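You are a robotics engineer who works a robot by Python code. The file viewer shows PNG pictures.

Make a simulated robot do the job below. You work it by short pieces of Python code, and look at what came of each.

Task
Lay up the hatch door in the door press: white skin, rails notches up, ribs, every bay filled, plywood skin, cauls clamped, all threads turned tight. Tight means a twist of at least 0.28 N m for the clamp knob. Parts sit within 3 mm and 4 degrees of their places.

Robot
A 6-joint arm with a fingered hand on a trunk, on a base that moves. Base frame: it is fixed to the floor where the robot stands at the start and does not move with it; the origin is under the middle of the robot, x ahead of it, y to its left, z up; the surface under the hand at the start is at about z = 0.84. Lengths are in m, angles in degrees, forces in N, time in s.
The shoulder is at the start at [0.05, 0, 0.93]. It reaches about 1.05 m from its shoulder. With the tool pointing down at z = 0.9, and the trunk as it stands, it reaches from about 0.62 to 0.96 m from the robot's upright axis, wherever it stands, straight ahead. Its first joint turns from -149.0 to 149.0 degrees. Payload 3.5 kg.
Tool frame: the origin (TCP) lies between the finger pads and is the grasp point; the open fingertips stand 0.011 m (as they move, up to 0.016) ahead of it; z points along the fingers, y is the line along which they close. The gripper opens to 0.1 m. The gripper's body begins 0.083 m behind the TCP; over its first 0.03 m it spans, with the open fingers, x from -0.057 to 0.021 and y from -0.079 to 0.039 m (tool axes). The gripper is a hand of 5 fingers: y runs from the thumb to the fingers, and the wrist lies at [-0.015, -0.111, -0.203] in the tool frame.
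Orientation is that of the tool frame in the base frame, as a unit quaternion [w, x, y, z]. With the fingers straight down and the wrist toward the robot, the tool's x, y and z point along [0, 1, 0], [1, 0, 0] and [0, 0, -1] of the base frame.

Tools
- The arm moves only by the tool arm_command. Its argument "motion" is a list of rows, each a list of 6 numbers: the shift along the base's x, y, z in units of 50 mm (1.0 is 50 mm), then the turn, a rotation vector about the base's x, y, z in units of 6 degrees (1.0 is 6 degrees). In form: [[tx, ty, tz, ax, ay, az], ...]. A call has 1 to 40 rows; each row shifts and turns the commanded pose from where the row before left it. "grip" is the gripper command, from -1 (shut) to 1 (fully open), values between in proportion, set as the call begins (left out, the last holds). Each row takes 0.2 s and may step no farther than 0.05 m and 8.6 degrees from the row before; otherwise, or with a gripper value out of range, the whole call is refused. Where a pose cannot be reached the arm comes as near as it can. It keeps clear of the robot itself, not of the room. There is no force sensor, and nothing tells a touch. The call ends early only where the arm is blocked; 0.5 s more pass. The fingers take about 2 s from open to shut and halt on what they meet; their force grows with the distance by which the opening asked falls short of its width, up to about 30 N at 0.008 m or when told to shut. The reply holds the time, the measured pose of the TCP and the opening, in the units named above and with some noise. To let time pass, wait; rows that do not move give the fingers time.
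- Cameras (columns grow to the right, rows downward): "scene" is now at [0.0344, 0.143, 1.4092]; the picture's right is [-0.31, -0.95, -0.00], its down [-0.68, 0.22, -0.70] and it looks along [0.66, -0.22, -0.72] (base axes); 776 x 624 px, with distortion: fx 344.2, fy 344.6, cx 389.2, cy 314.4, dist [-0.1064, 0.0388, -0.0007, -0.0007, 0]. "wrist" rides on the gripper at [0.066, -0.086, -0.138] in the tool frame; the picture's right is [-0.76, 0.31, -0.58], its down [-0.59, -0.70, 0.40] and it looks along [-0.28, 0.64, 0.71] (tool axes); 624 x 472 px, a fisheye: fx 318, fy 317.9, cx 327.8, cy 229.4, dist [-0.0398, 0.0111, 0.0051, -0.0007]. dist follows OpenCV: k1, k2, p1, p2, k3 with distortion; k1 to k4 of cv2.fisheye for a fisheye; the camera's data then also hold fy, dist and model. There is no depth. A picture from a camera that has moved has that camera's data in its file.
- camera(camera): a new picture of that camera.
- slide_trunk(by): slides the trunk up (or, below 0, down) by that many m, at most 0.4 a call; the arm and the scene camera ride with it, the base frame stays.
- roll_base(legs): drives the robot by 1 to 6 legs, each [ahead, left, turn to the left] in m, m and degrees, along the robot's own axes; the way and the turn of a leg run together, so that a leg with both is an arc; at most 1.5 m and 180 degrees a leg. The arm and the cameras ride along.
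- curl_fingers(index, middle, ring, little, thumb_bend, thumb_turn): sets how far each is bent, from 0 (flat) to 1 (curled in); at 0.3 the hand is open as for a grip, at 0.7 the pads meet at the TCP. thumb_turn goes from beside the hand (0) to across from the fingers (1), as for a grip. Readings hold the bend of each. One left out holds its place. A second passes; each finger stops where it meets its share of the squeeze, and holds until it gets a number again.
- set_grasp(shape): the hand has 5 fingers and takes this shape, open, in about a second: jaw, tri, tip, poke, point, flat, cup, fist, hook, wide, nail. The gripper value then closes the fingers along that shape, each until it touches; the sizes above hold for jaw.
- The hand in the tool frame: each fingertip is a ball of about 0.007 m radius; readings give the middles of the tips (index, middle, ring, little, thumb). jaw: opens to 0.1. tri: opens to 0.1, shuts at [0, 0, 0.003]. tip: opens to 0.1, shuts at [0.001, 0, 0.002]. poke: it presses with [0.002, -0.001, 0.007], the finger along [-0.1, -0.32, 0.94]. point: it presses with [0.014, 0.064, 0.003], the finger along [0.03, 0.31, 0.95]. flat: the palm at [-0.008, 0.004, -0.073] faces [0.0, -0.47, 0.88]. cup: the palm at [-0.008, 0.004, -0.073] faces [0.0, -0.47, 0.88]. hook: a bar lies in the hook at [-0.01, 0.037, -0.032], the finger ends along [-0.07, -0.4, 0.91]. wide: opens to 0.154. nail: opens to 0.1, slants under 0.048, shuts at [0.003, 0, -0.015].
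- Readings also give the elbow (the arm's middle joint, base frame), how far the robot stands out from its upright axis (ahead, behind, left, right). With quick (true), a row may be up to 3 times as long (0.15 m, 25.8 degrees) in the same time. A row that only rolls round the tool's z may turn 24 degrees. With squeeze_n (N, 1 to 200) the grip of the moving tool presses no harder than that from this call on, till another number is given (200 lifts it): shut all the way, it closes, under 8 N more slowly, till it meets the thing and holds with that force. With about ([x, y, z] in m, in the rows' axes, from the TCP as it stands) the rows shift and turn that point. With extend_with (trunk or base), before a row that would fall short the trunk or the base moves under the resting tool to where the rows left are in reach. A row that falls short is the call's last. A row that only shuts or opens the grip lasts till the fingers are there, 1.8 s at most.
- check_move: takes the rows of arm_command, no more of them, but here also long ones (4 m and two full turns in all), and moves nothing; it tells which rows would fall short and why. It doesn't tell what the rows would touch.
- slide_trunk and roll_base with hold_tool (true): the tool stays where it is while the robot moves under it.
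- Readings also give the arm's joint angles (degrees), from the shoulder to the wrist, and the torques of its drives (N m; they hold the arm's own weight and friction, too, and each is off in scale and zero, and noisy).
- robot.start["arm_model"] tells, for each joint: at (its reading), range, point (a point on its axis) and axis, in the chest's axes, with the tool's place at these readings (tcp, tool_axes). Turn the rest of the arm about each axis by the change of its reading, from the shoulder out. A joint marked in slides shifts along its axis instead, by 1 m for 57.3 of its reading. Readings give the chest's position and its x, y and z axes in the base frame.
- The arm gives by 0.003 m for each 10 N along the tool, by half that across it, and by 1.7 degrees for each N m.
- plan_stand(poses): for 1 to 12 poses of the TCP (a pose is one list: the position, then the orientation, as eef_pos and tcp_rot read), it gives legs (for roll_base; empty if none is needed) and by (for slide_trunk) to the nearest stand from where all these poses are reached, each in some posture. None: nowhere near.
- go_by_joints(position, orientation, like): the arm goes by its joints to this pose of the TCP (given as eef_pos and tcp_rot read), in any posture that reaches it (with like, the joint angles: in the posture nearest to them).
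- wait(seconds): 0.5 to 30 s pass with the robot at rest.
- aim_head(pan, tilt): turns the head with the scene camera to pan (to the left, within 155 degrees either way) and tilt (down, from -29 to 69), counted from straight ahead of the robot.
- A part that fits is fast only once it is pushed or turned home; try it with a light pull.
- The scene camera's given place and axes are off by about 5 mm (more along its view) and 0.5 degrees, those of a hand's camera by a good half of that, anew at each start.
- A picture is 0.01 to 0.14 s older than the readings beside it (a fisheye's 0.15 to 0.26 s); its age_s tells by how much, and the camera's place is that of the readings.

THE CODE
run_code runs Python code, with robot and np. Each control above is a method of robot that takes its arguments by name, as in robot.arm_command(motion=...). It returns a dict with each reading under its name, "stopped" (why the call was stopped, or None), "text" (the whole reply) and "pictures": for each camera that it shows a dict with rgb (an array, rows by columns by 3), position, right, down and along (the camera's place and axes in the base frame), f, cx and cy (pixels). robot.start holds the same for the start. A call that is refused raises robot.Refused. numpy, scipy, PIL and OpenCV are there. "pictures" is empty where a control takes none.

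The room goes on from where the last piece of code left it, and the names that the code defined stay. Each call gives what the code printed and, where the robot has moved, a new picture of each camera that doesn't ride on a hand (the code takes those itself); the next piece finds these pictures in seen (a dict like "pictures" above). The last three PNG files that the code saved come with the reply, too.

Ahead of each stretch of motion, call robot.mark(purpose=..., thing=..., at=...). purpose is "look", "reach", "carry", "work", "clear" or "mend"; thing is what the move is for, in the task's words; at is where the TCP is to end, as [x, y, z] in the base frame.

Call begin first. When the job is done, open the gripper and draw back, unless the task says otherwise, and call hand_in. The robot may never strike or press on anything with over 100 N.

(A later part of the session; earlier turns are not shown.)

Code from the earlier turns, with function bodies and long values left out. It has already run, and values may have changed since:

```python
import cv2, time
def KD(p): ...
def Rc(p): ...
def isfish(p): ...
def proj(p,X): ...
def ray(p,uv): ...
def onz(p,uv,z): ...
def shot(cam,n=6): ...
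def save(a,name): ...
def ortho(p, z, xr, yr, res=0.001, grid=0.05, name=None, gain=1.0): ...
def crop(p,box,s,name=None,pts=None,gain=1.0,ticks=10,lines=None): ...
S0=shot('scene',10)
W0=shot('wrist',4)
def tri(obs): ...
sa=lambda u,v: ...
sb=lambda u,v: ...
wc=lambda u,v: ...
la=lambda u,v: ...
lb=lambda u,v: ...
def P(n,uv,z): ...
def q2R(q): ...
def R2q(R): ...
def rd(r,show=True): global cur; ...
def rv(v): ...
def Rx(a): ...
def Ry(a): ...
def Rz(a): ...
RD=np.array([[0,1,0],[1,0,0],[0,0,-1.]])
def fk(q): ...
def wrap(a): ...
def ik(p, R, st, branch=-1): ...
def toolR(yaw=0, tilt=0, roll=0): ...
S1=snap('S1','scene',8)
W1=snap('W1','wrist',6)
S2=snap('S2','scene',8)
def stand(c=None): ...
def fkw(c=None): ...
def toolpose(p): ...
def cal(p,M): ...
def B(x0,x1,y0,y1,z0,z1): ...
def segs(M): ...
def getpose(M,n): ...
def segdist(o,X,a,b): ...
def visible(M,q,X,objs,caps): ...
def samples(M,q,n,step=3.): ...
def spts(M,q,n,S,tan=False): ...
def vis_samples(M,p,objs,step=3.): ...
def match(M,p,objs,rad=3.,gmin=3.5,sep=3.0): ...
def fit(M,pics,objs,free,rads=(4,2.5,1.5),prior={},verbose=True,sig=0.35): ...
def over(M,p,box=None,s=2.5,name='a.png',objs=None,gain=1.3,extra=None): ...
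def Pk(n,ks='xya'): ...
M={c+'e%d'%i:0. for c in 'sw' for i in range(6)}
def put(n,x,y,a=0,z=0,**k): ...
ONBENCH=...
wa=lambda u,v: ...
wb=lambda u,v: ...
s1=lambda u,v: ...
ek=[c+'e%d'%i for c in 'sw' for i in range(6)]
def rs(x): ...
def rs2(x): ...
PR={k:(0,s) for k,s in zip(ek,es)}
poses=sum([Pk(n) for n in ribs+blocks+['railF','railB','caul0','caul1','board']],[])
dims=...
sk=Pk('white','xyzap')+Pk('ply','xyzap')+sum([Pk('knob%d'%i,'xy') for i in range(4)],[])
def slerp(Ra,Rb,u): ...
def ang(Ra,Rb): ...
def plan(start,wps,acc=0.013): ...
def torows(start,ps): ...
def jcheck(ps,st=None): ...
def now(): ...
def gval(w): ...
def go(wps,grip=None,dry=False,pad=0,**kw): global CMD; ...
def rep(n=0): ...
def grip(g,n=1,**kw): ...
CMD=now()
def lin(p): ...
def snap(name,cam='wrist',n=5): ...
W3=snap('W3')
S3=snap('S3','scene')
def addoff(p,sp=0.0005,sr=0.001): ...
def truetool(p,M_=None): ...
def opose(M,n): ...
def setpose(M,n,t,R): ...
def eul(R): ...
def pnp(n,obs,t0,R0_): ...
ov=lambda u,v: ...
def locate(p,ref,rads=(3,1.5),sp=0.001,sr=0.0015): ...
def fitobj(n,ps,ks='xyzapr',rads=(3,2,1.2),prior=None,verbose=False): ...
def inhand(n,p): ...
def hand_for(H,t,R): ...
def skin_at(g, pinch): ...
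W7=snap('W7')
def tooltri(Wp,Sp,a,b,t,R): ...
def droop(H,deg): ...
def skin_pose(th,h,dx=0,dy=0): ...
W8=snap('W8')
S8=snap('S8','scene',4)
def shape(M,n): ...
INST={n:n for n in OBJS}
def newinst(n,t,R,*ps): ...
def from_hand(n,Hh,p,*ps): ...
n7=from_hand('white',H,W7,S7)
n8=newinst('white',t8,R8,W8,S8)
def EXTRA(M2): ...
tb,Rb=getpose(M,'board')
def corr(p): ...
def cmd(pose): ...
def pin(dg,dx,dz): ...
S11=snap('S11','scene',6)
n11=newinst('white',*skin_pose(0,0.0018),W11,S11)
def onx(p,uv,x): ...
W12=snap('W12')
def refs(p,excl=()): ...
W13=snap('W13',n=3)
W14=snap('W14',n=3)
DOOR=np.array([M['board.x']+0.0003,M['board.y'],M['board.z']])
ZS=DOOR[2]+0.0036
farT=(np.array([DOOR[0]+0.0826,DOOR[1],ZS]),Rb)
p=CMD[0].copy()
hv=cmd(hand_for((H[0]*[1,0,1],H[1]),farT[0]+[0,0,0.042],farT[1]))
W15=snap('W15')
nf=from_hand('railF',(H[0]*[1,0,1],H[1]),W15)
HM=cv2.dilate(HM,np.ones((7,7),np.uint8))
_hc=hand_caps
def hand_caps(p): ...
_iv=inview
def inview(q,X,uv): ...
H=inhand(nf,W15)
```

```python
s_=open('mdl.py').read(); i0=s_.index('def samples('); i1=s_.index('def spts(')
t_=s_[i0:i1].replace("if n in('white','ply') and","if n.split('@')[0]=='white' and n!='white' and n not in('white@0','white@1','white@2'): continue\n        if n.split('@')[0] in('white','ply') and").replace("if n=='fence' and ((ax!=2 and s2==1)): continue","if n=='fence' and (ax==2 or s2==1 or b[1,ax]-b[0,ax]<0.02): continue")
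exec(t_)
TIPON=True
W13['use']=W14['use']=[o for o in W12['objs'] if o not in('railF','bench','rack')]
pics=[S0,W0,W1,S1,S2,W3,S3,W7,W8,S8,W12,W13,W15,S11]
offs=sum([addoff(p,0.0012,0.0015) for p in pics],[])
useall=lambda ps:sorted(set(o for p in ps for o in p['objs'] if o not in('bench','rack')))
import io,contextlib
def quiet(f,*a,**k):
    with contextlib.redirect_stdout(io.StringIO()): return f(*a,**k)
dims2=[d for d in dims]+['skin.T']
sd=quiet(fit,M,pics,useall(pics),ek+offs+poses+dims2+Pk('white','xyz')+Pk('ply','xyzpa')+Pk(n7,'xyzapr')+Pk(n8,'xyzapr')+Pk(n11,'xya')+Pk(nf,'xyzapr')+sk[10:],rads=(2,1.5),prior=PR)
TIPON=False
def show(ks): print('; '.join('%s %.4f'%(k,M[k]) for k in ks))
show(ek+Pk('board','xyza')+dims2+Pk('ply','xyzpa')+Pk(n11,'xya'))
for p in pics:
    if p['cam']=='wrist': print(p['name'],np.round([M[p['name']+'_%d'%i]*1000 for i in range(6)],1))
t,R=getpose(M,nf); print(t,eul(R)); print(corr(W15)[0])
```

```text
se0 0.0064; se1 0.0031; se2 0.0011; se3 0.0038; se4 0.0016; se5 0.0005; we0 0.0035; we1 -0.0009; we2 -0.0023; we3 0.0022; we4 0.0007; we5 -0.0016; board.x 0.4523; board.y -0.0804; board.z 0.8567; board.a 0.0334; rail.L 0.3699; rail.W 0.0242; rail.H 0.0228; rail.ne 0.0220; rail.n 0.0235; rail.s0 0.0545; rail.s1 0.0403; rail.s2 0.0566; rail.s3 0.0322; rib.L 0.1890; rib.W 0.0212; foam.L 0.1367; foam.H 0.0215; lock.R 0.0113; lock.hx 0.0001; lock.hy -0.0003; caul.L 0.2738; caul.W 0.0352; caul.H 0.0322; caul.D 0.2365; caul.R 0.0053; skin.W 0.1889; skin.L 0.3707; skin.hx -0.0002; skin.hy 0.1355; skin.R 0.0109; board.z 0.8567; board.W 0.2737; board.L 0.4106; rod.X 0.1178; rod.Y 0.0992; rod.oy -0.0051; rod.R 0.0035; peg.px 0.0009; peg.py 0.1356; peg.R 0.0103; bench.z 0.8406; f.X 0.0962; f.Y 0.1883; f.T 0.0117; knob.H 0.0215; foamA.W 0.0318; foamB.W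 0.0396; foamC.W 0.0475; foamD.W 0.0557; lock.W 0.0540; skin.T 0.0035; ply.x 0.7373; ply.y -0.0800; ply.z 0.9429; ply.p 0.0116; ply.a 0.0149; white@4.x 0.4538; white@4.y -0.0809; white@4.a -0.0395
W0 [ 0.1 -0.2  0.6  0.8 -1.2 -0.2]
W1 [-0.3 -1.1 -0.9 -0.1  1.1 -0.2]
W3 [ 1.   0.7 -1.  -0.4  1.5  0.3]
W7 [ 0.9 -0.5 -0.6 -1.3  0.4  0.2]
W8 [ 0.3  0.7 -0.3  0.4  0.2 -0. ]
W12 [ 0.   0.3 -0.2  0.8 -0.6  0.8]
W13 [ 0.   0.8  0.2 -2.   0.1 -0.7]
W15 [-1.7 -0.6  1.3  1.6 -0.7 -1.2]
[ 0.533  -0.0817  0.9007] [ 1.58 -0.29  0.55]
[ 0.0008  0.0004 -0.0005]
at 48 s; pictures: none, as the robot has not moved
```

```python
tb,Rb=getpose(M,'board'); DOOR=np.array([0.4526,-0.0805,tb[2]]); ZS=DOOR[2]+0.0035
farT=(np.array([DOOR[0]+0.0823,DOOR[1],ZS]),Rb); nearT=(np.array([DOOR[0]-0.0823,DOOR[1],ZS]),Rb)
H=inhand(nf,W15); CR=corr(W15)
def objto(T,dz=0): return cmd(hand_for(H,T[0]+[0,0,dz],T[1]))
def look(n,name,excl=(),rads=(3,2,1.2),ks='xyzapr'):
    """picture of the held thing n; updates H and CR"""
    global H,CR
    p=snap(name,n=4); k=from_hand(n,H,p)
    locate(p,refs(p,(n,)+tuple(excl))); t,R=truetool(p); setpose(M,k,t+R@H[0],R@H[1])
    fitobj(k,[p],ks,rads=rads); H=inhand(k,p); CR=corr(p); print('H',H[0],eul(RD@H[1]),'CR',(CR[0]*1000).round(1),eul(CR[1]))
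    return p
def refs(p,excl=()):
    return [o for o in p['objs'] if o.split('@')[0] not in ('bench','rack')+tuple(excl) and not o.startswith('knob')]
go([objto(farT,0.037)+(0.004,0.002),objto(farT,0.010)+(0.007,)])
W16=look('railF','W16'); over(M,W16,None,2.6,'a.png')
```

```text
t 49.2 rows 6 tcp [ 0.537  -0.0814  0.8874] err mm [-1.8 -1.2  1.2] deg [-0.11  0.24  0.04] eef-cam [ 1.9 -0.2 -1.6] w 0.0134 
   q [46.6, 88.7, 0.0, 10.0, 27.8, -64.0, -52.7] tq [-1.39, 14.91, -1.05, -3.18, 0.61, 0.5, -0.06] bend [0.65, 0.65, 1.0, 1.0, 0.59, 1.0]
W16 off mm [ 1.1  0.9  2.2  2.  -0.3 -0.2]
railF@1 [ 0.5351 -0.0797  0.873 ] eul [0.28 0.05 1.87] sd [0.08 0.04 0.09 0.03 0.17 0.04]
H [ 0.0006 -0.0029  0.0165] [ 1.27 -0.57  2.37] CR [ 0.7 -0.  -3.2] [-0.03 -0.22 -0.01]
at 49 s; pictures: scene, a.png
```

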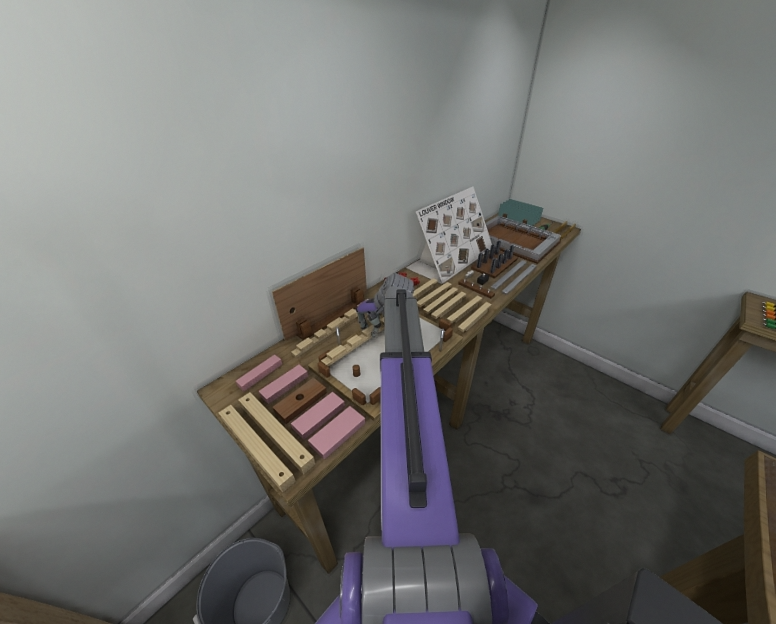

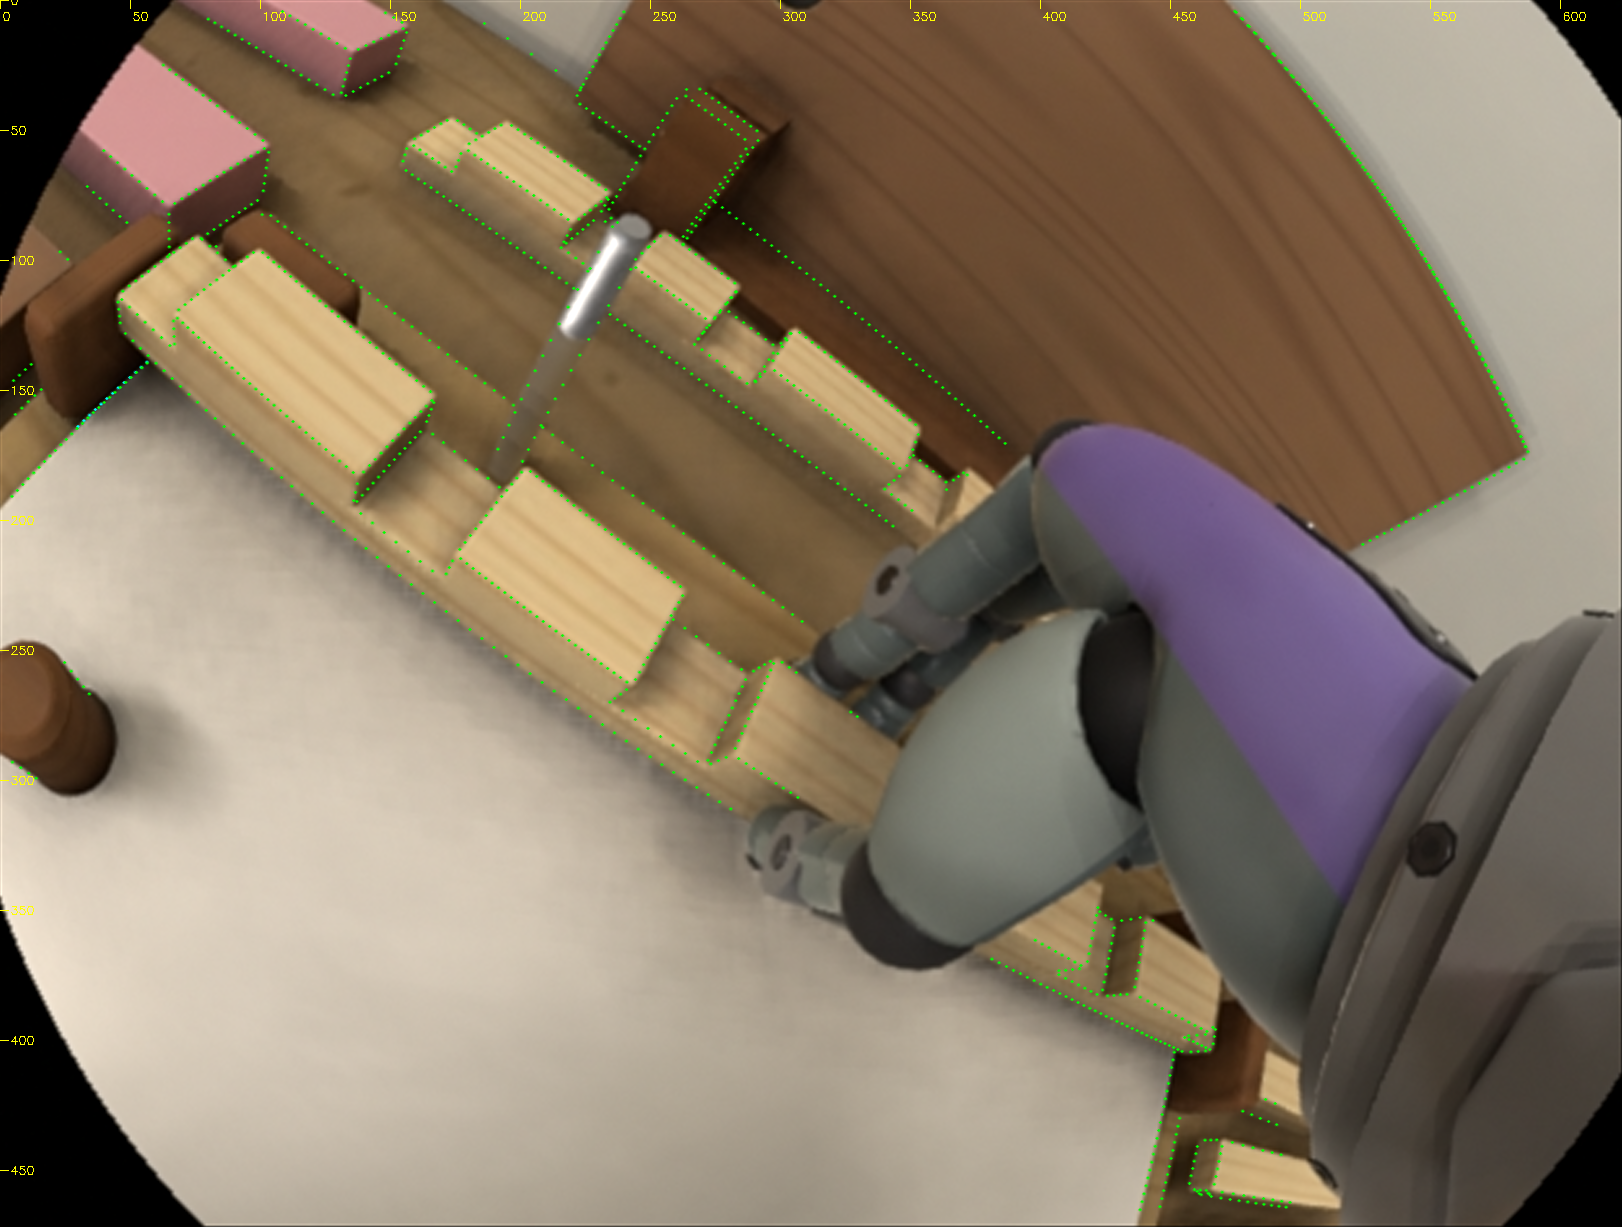

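```python
CR=(np.array([0.0008,0.0,-0.002]),CR[1])
go([objto(farT,0.005)+(0.004,0.002),objto(farT,-0.0003)+(0.003,)])
W17=look('railF','W17'); over(M,W17,(0,50,500,472),3,'a.png')
```

```text
t 50.5 rows 5 tcp [ 0.537  -0.0803  0.8778] err mm [-1.7  0.2  3.4] deg [ 0.14  0.03 -0.09] eef-cam [ 1.  -1.1 -0. ] w 0.015 
   q [46.3, 87.8, 0.0, 9.7, 27.0, -61.6, -53.0] tq [-1.32, 9.96, -0.64, -4.26, -0.16, -0.24, -0.19] bend [0.65, 0.65, 1.0, 1.0, 0.58, 1.0]
W17 off mm [ 1.1 -0.1  0.8  1.8  0.3 -2.1]
railF@2 [ 0.5343 -0.0802  0.8623] eul [-0.32  0.84  0.01] sd [0.08 0.04 0.09 0.03 0.16 0.05]
H [ 0.0006 -0.0035  0.0162] [1.2  0.46 2.15] CR [ 0.9 -0.2 -4.1] [ 0.21 -0.04 -0.24]
at 50 s; pictures: scene, a.png
```

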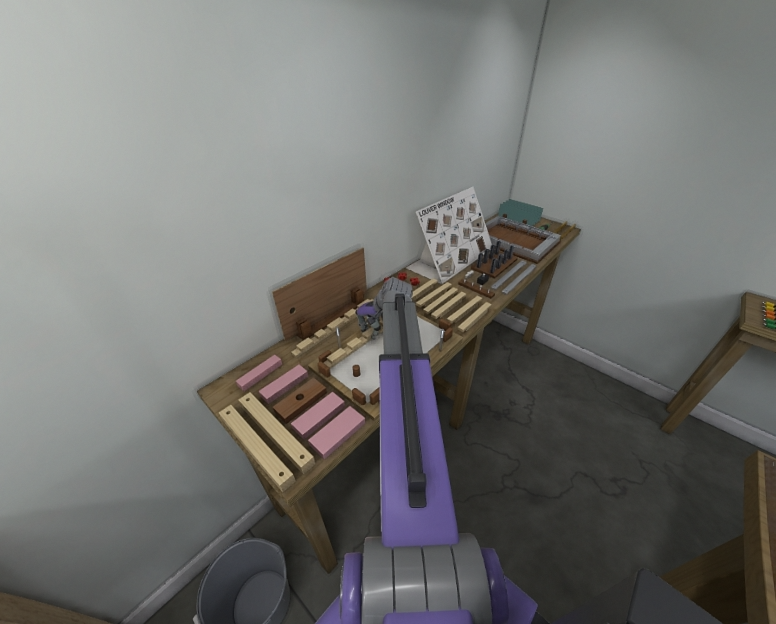

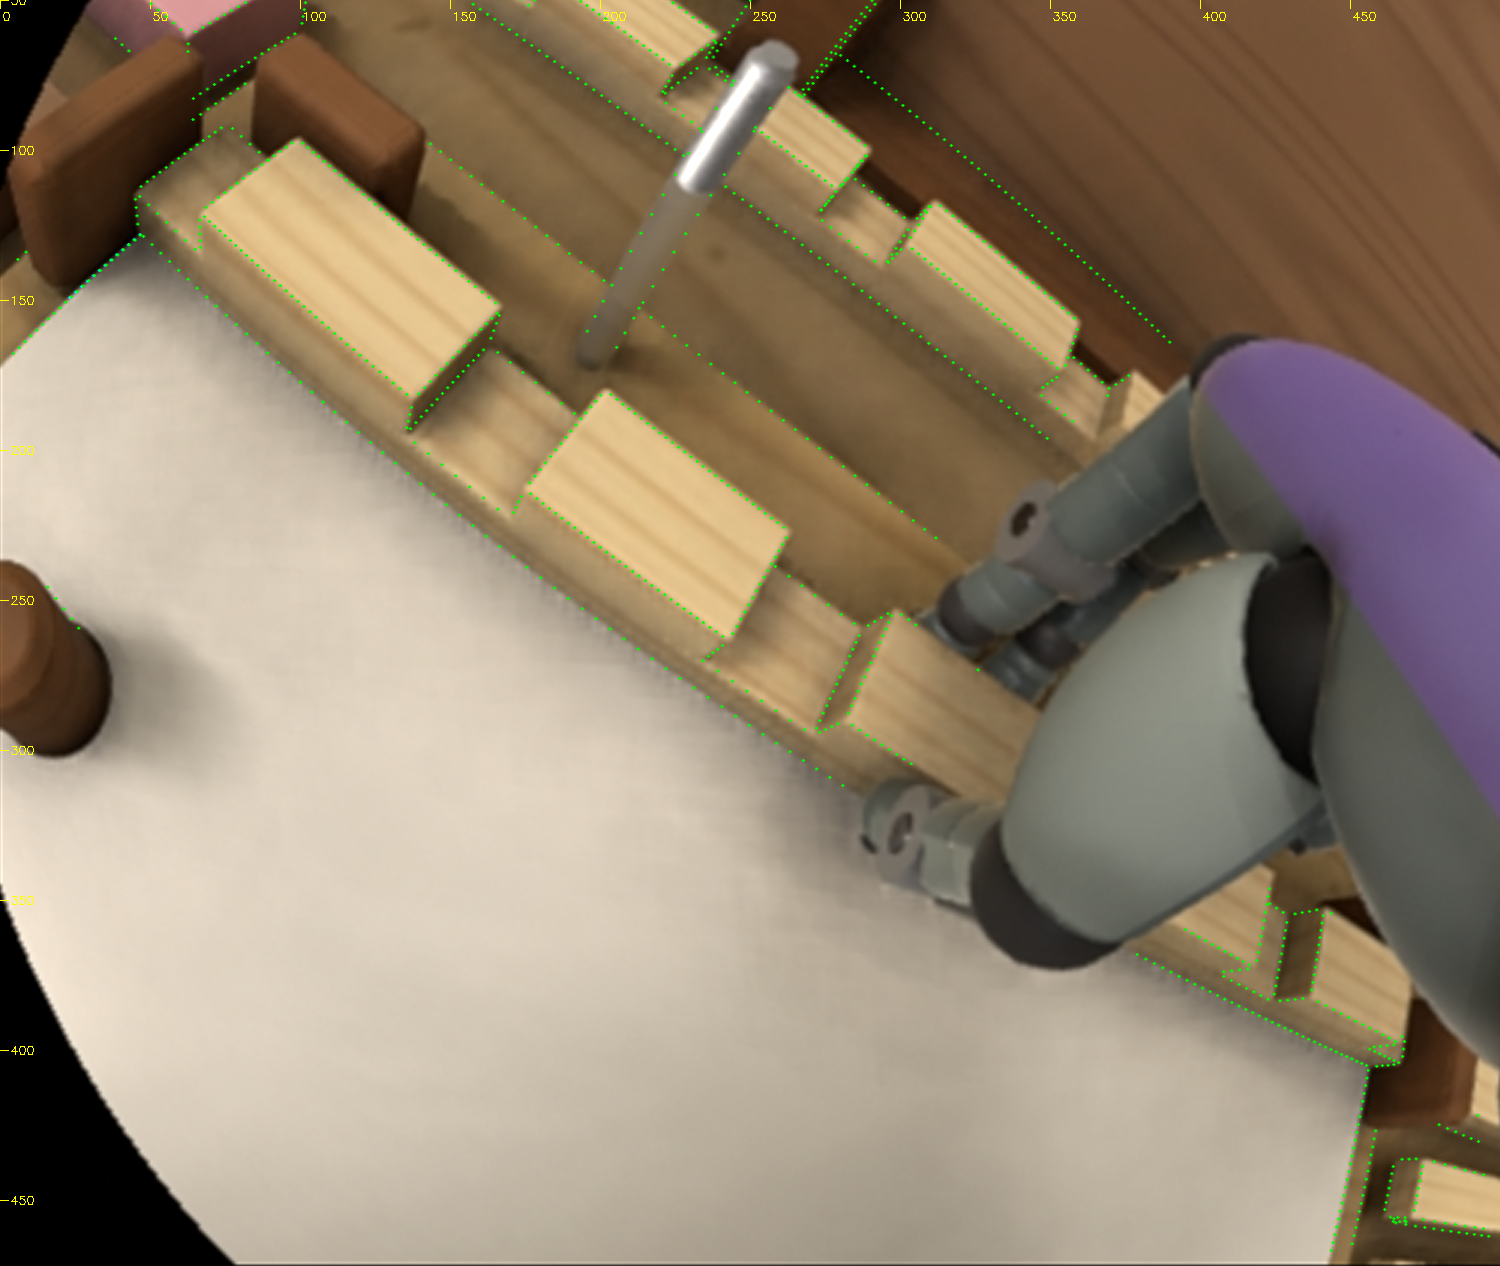

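```python
LEVEL={}
def getpose(M,n):
    if n in('fence','rods','peg'): n='board'
    t,R=opose(M,n)
    if n in ONBENCH: t=t+[0,0,M['bench.z']]
    elif n in LEVEL:
        t=t.copy(); t[2]=M['board.z']+LEVEL[n](M)
    return t,R
def seat(k,lev,x=None,y=None,a=None):
    t,R=getpose(M,k); e=eul(R)
    setpose(M,k,[t[0] if x is None else x,t[1] if y is None else y,0],np.eye(3)); M[k+'.a']=float(e[0] if a is None else a); LEVEL[k]=lev
L_white=lambda M:M['skin.T']/2; L_frame=lambda M:M['skin.T']
seat(n11,L_white); seat(INST['railF'],L_frame)
def gfit(ps,extra,rads=(2,1.5),sp=0.0008,sr=0.0015):
    global TIPON
    TIPON=True; offs=sum([addoff(p,sp,sr) for p in ps],[])
    sd=quiet(fit,M,ps,useall(ps),ek+offs+extra,rads=rads,prior=PR); TIPON=False
    for p in ps:
        if p['cam']=='wrist': print(p['name'],np.round([M[p['name']+'_%d'%i]*1000 for i in range(6)],1),end='; ')
    print(); return sd
PR['bench.z']=(0.841,0.003)
pics=[S0,W0,W1,S1,S2,W3,S3,W7,W8,S8,W12,W13,W15,W16,W17]
GX=poses+dims2+Pk('white','xyz')+Pk('ply','xyzpa')+Pk(n7,'xyzapr')+Pk(n8,'xyzapr')+Pk(n11,'xya')+Pk(nf,'xyzapr')+Pk('railF@1','xyzapr')+Pk('railF@2','xya')+sk[10:]
sd=gfit(pics,GX,rads=(3,2,1.5))
show(ek+Pk('board','xyza')+dims2+Pk('ply','xyzpa')+Pk(n11,'xya')+Pk('railF@2','xya'))
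over(M,W17,(0,50,250,260),6,'a.png'); over(M,W17,(380,300,520,472),7,'b.png')
```

```text
W0 [ 0.1 -0.2  0.2 -0.2 -0.1 -0.3]; W1 [-0.5 -1.  -1.4 -0.9  1.7 -0.2]; W3 [ 0.9  0.5 -1.  -0.8  1.9  0.4]; W7 [ 0.5 -0.5 -0.2 -1.5  0.5 -0.4]; W8 [0.1 1.  0.  0.3 0.  0.2]; W12 [-0.1  0.3 -0.7  0.1  0.3  0.8]; W13 [-1.   0.3  1.9 -0.7 -1.  -0.3]; W15 [-1.8 -0.8  0.4  0.9 -1.1 -0.8]; W16 [ 1.   0.6  1.2  1.6 -0.8  0.7]; W17 [ 1.  -0.3 -0.4  0.9 -1.  -1.4]; 
se0 0.0070; se1 0.0031; se2 -0.0005; se3 0.0041; se4 0.0017; se5 0.0010; we0 0.0036; we1 -0.0008; we2 -0.0034; we3 0.0014; we4 0.0008; we5 -0.0022; board.x 0.4514; board.y -0.0802; board.z 0.8571; board.a 0.0428; rail.L 0.3708; rail.W 0.0242; rail.H 0.0234; rail.ne 0.0222; rail.n 0.0235; rail.s0 0.0546; rail.s1 0.0404; rail.s2 0.0567; rail.s3 0.0323; rib.L 0.1891; rib.W 0.0212; foam.L 0.1368; foam.H 0.0219; lock.R 0.0113; lock.hx 0.0001; lock.hy -0.0003; caul.L 0.2741; caul.W 0.0352; caul.H 0.0326; caul.D 0.2368; caul.R 0.0054; skin.W 0.1891; skin.L 0.3713; skin.hx -0.0002; skin.hy 0.1357; skin.R 0.0109; board.z 0.8571; board.W 0.2738; board.L 0.4104; rod.X 0.1179; rod.Y 0.0995; rod.oy -0.0053; rod.R 0.0038; peg.px 0.0010; peg.py 0.1356; peg.R 0.0103; bench.z 0.8400; f.X 0.0963; f.Y 0.1874; f.T 0.0122; knob.H 0.0223; foamA.W 0.0318; foamB.W 0.0398; foamC.W 0.0475; foamD.W 0.0557; lock.W 0.0541; skin.T 0.0037; ply.x 0.7372; ply.y -0.0799; ply.z 0.9430; ply.p -0.0397; ply.a 0.0925; white@4.x 0.4529; white@4.y -0.0810; white@4.a -0.0108; railF@2.x 0.5344; railF@2.y -0.0801; railF@2.a -0.2690
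at 50 s; pictures: a.png, b.png
```

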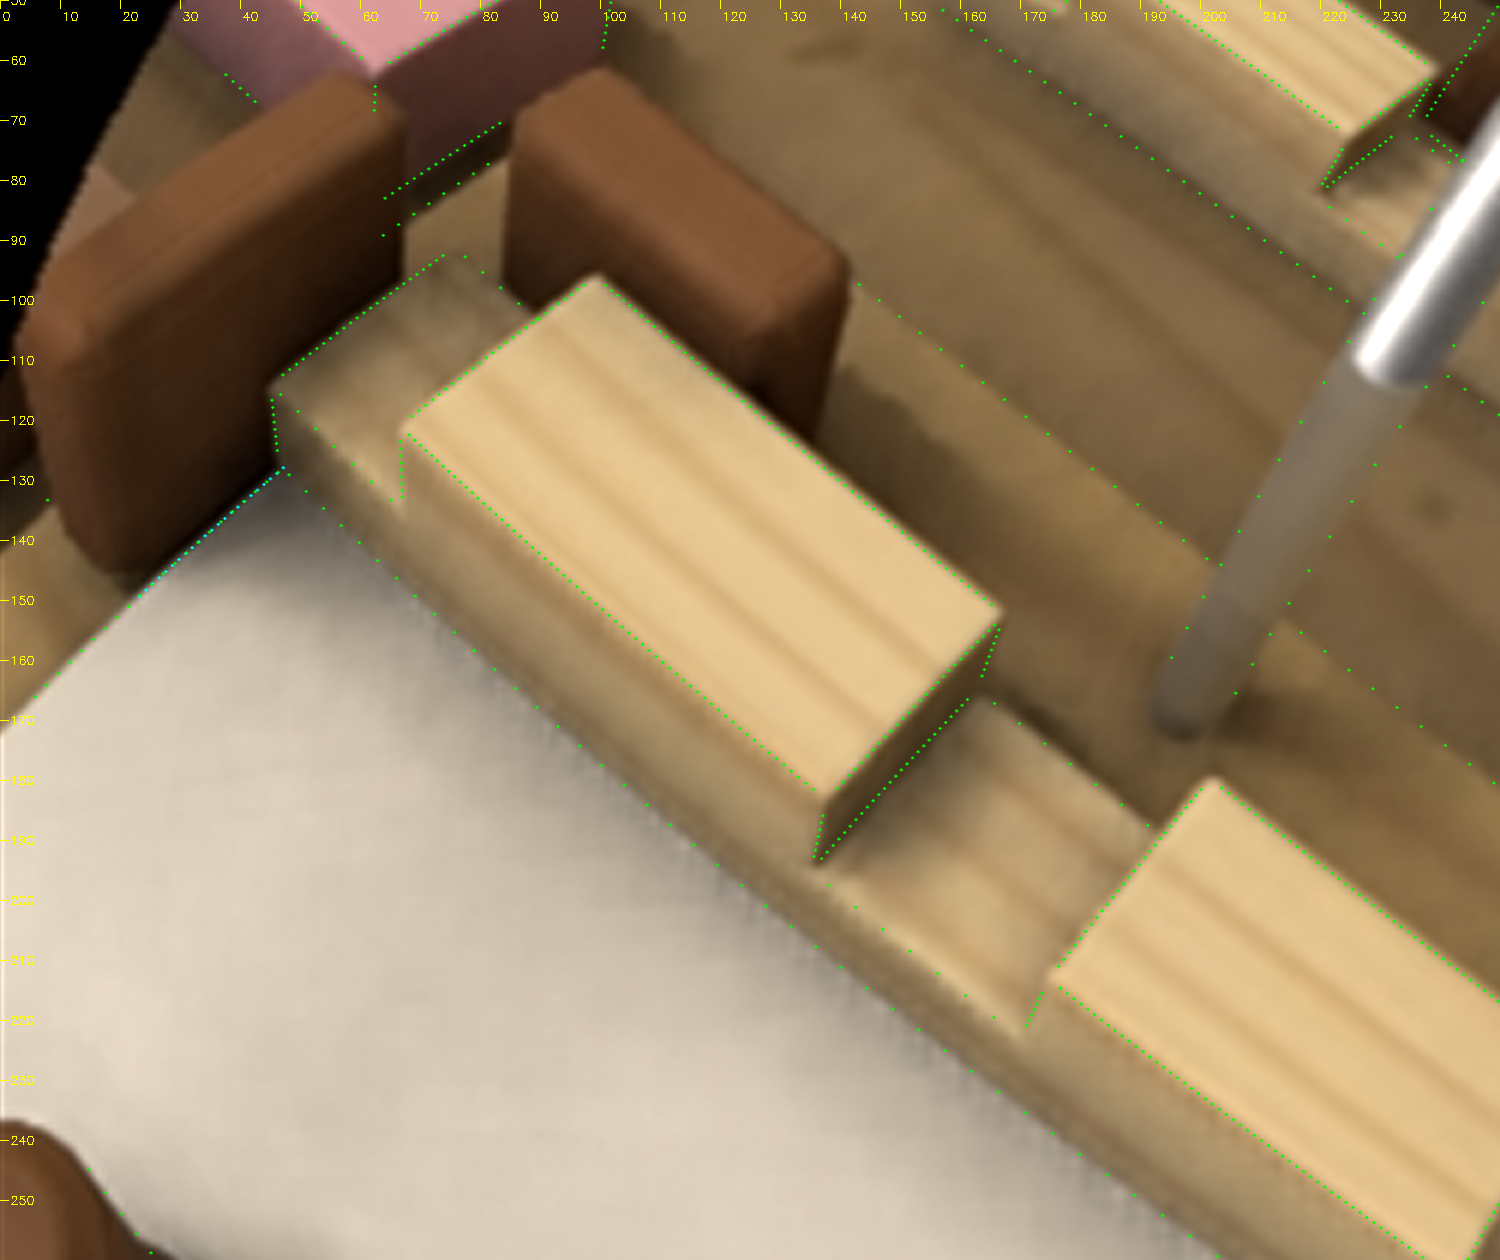

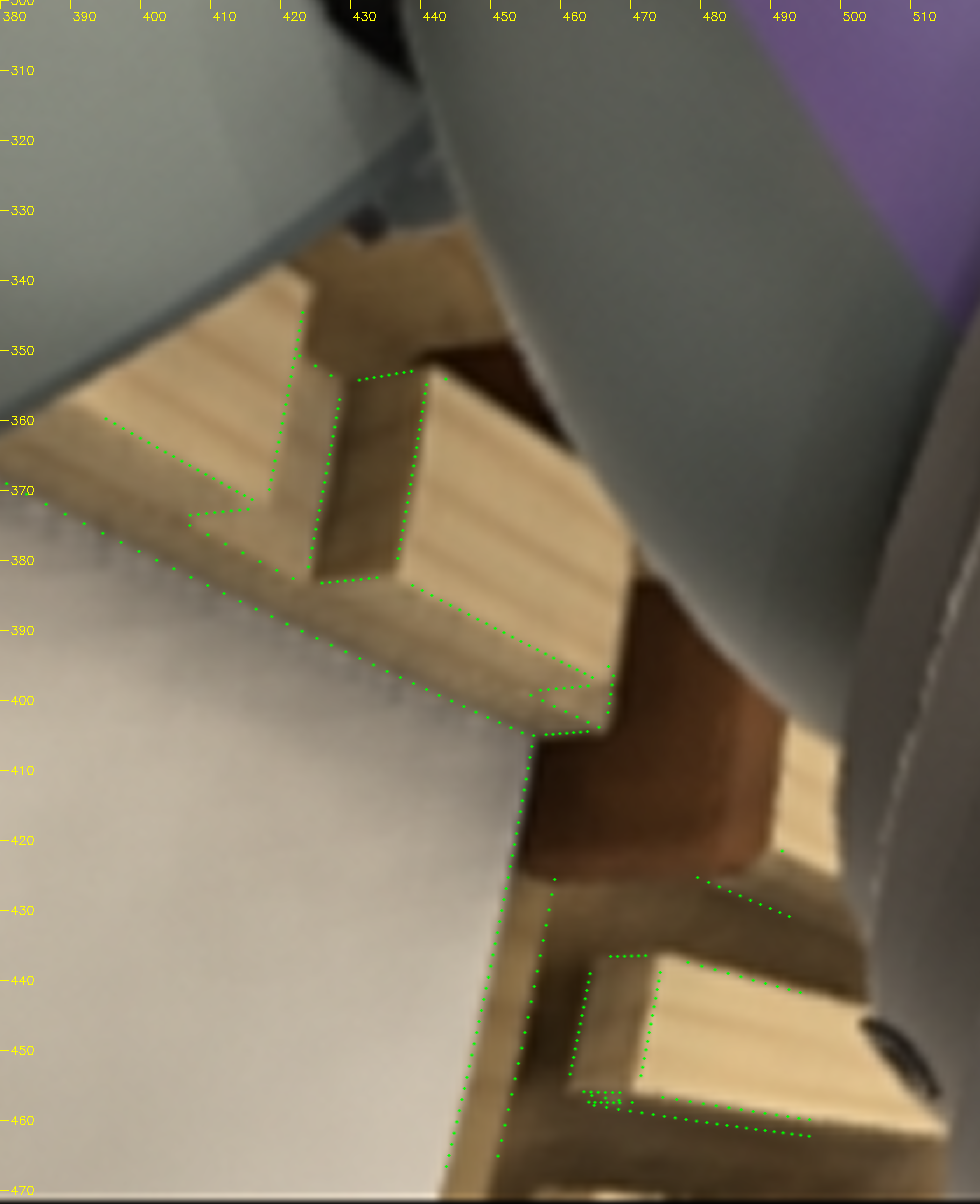

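```python
DOOR=np.array([0.4523,-0.0803,0.8575]); ZS=0.8615
CR=(np.array([0.0008,-0.0002,-0.0005]),Rz(0.1)@Ry(-0.1)@Rx(0.1))
st=stand(); st2=(st[0],st[1],st[2],1.21)
for yaw,x,z in [(0,0.67,0.965),(-30,0.55,0.975),(-90,0.47,0.975),(-150,0.44,0.97),(-165,0.42,0.94),(-180,0.40,0.97),(-180,0.38,0.94),(-180,0.372,0.92),(-180,0.37,0.878)]:
    print(yaw,x,z,ik((x,-0.08,z),toolR(yaw,0),st2).round(0))
robot.mark(purpose="clear",thing="rail",at=[0.537,-0.08,0.92])
grip(gval(0.038))
robot.mark(purpose="reach",thing="rail",at=[0.67,-0.062,0.86])
t,R=getpose(M,'railB'); gB=(t+[0.0005,0,0.0205],toolR(eul(R)[0]-180,0)); print(gB[0])
p=CMD[0].copy()
go([(p+[0,0,0.05],CMD[1],0.02,0.025),cmd((gB[0]+[-0.01,-0.003,0.07],gB[1]))+(0.03,0.02),cmd((gB[0]+[0,0,0.035],gB[1]))+(0.02,)])
W18=snap('W18',n=4); locate(W18,refs(W18)); fitobj('railB',[W18],'xya'); fitobj('railF@2',[W18],'xya'); print(corr(W18)[0]); over(M,W18,None,2.6,'a.png')
```

```text
0 0.67 0.965 [ 40.  87.   0.  16.  26. -59. -48.]
-30 0.55 0.975 [ 42.  87.   0.   9.   9. -51. -16.]
-90 0.47 0.975 [ 37.  87.   0.   6. -32. -66.  61.]
-150 0.44 0.97 [  36.   87.    0.   11.  -34. -102.  112.]
-165 0.42 0.94 [  38.   84.    0.   12.  -30. -107.  124.]
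-180 0.4 0.97 [  40.   87.    0.   12.  -25. -115.  135.]
-180 0.38 0.94 [  41.   84.    0.   12.  -25. -112.  135.]
-180 0.372 0.92 [  42.   83.    0.   11.  -25. -110.  135.]
-180 0.37 0.878 [  42.   79.    0.   12.  -25. -107.  137.]
t 52.2 rows 1 tcp [ 0.5385 -0.0791  0.8753] err mm [-0.2  1.4  0.9] deg [ 0.12  0.1  -0.11] eef-cam [ 0.2 -2.  -0.7] w 0.0391 
   q [46.3, 87.6, 0.0, 9.7, 26.9, -61.5, -53.1] tq [-1.2, 13.7, -0.68, -1.86, 0.44, 0.79, -0.05] bend [0.55, 0.55, 0.95, 0.98, 0.53, 1.0]
   tips [[0.0077, 0.0256, 0.0038], [-0.0089, 0.0262, 0.0037], [-0.0235, -0.0174, -0.0434], [-0.0329, -0.0154, -0.0518], [-0.0012, -0.0275, 0.0014]]
[ 0.6702 -0.0619  0.8605]
t 54.5 rows 9 tcp [ 0.6722 -0.0612  0.8948] err mm [ 1.1  0.9 -0.1] deg [-0.24  0.11  0.03] eef-cam [-0.1 -1.8 -0.2] w 0.0391 
   q [38.6, 89.3, 0.0, 15.1, 26.1, -62.1, -47.3] tq [-0.91, 16.27, -0.25, -1.43, 0.47, 1.04, -0.03] bend [0.55, 0.55, 0.94, 0.96, 0.53, 1.0]
W18 off mm [-2.1 -0.5  1.9  0.2  0.9 -1.4]
railB [ 0.6697 -0.0619  0.84  ] eul [-178.16    0.      0.  ] sd [0.04 0.06 0.02]
railF@2 [ 0.5336 -0.0801  0.8608] eul [-0.25  0.    0.  ] sd [0.19 0.09 0.13]
[ 0.0012 -0.0003 -0.0017]
at 55 s; pictures: scene, a.png
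```

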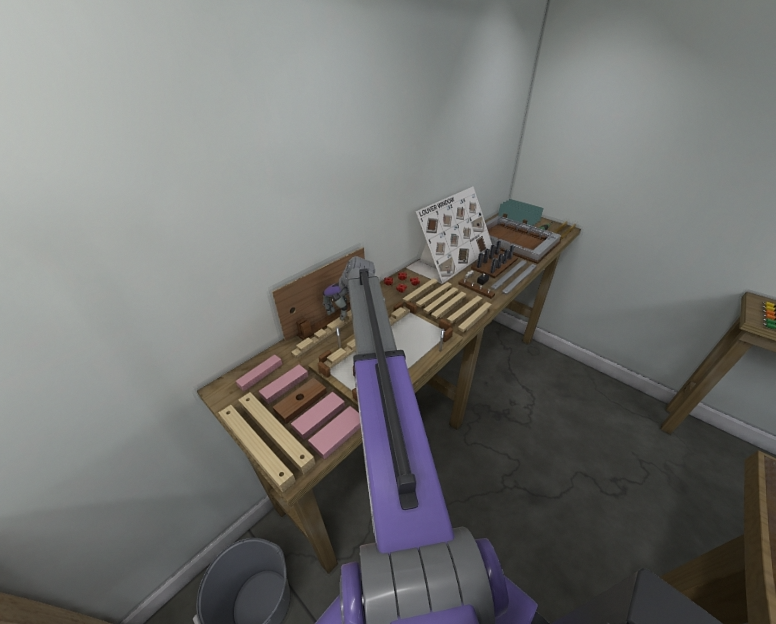

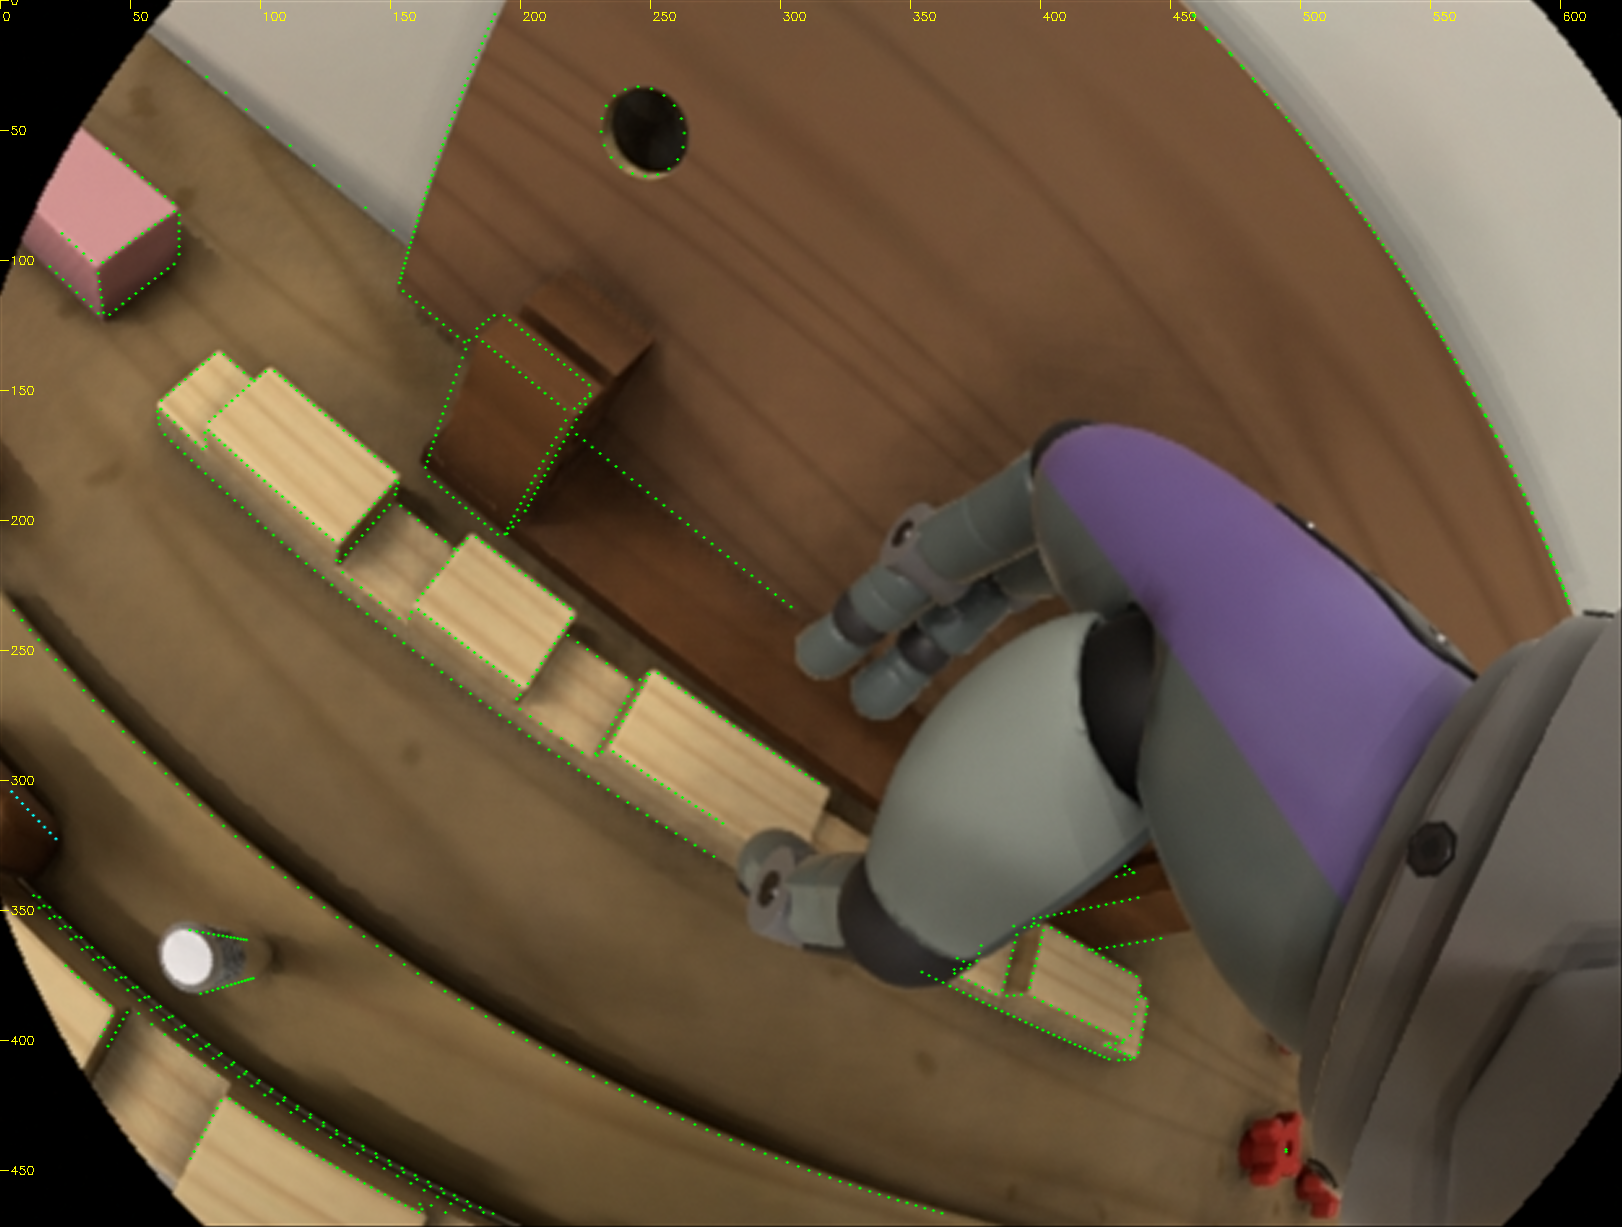

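```python
CR=(np.array([0.001,-0.0002,-0.001]),CR[1])
go([cmd((gB[0]+[0.001,0,0],gB[1]))+(0.008,)])
grip(-1,squeeze_n=25)
t,R=getpose(M,'railB'); tt=CMD[0]-CR[0]; Rt=CR[1].T@CMD[1]
H=(np.array([0,-0.003,0.0205]),Rt.T@R)
robot.mark(purpose="carry",thing="rail",at=[0.368,-0.08,0.882])
z0=cur['chest position'][2]
r=rd(robot.slide_trunk(by=0.10)); print(cur['trunk travel left (down, up)'])
t,R=now(); print(t-CMD[0],cur['chest position'][2]-z0)
CMD=(CMD[0]+[0,0,0.10],CMD[1])
W19=look('railB','W19',rads=(6,4,2,1.2)); over(M,W19,None,2.6,'a.png')
```

```text
t 55.8 rows 5 tcp [ 0.6727 -0.061   0.8604] err mm [0.5 1.1 1. ] deg [-0.29  0.02 -0.01] eef-cam [ 0.5 -1.1  1.1] w 0.0389 
   q [38.6, 86.7, 0.0, 15.2, 26.8, -59.6, -48.7] tq [-0.34, 15.44, -0.99, -3.75, 0.34, 0.85, -0.11] bend [0.55, 0.55, 0.94, 0.96, 0.53, 1.0]
t 57.2 rows 1 tcp [ 0.6723 -0.0615  0.8587] err mm [ 0.   0.7 -0.8] deg [-0.22  0.   -0.02] eef-cam [ 0.  -2.6  0.5] w 0.0215 
   q [38.6, 86.6, 0.0, 15.2, 26.8, -59.6, -48.7] tq [-1.11, 17.07, -0.56, -2.92, 0.55, 1.0, -0.06] bend [0.65, 0.64, 0.95, 0.98, 0.59, 1.0]
   tips [[0.009, 0.0142, 0.0042], [-0.0091, 0.0154, 0.003], [-0.0229, -0.018, -0.0439], [-0.032, -0.0175, -0.0523], [-0.0005, -0.0199, 0.0022]]
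{'stopped': None, 'time_s': 59.0, 'eef_pos': [0.6733, -0.0633, 0.9587], 'tcp_rot': [0.001, 0.695, 0.719, -0.001], 'gripper_width': 0.0168, 'bend': [0.64, 0.64, 1.0, 1.0, 0.59, 1.0], 'joint angles': [38.6, 86.5, 0.0, 15.2, 26.8, -59.5, -48.7], 'joint torques': [-1.26, 17.01, -0.31, -2.99, 0.48, 0.78, 0.06], 'robot x, y, heading': [-0.0714, 0.3824, -0.0], 'chest position': [-0.0687, 0.3839, 1.208]}
[-0.705, 0.005]
[-0.0001 -0.0002  0.0999] 0.10139999999999993
W19 off mm [-0.2  0.1 -0.1 -0.2 -0.8 -1.3]
railB@0 [ 0.6671 -0.0621  0.9403] eul [-179.04    0.17    0.08] sd [0.14 0.05 0.09 0.04 0.41 0.05]
H [ 0.0005 -0.0048  0.0191] [179.17   0.09  -0.01] CR [0.4 0.2 0.1] [ 0.14 -0.02  0.19]
at 59 s; pictures: scene, a.png
```

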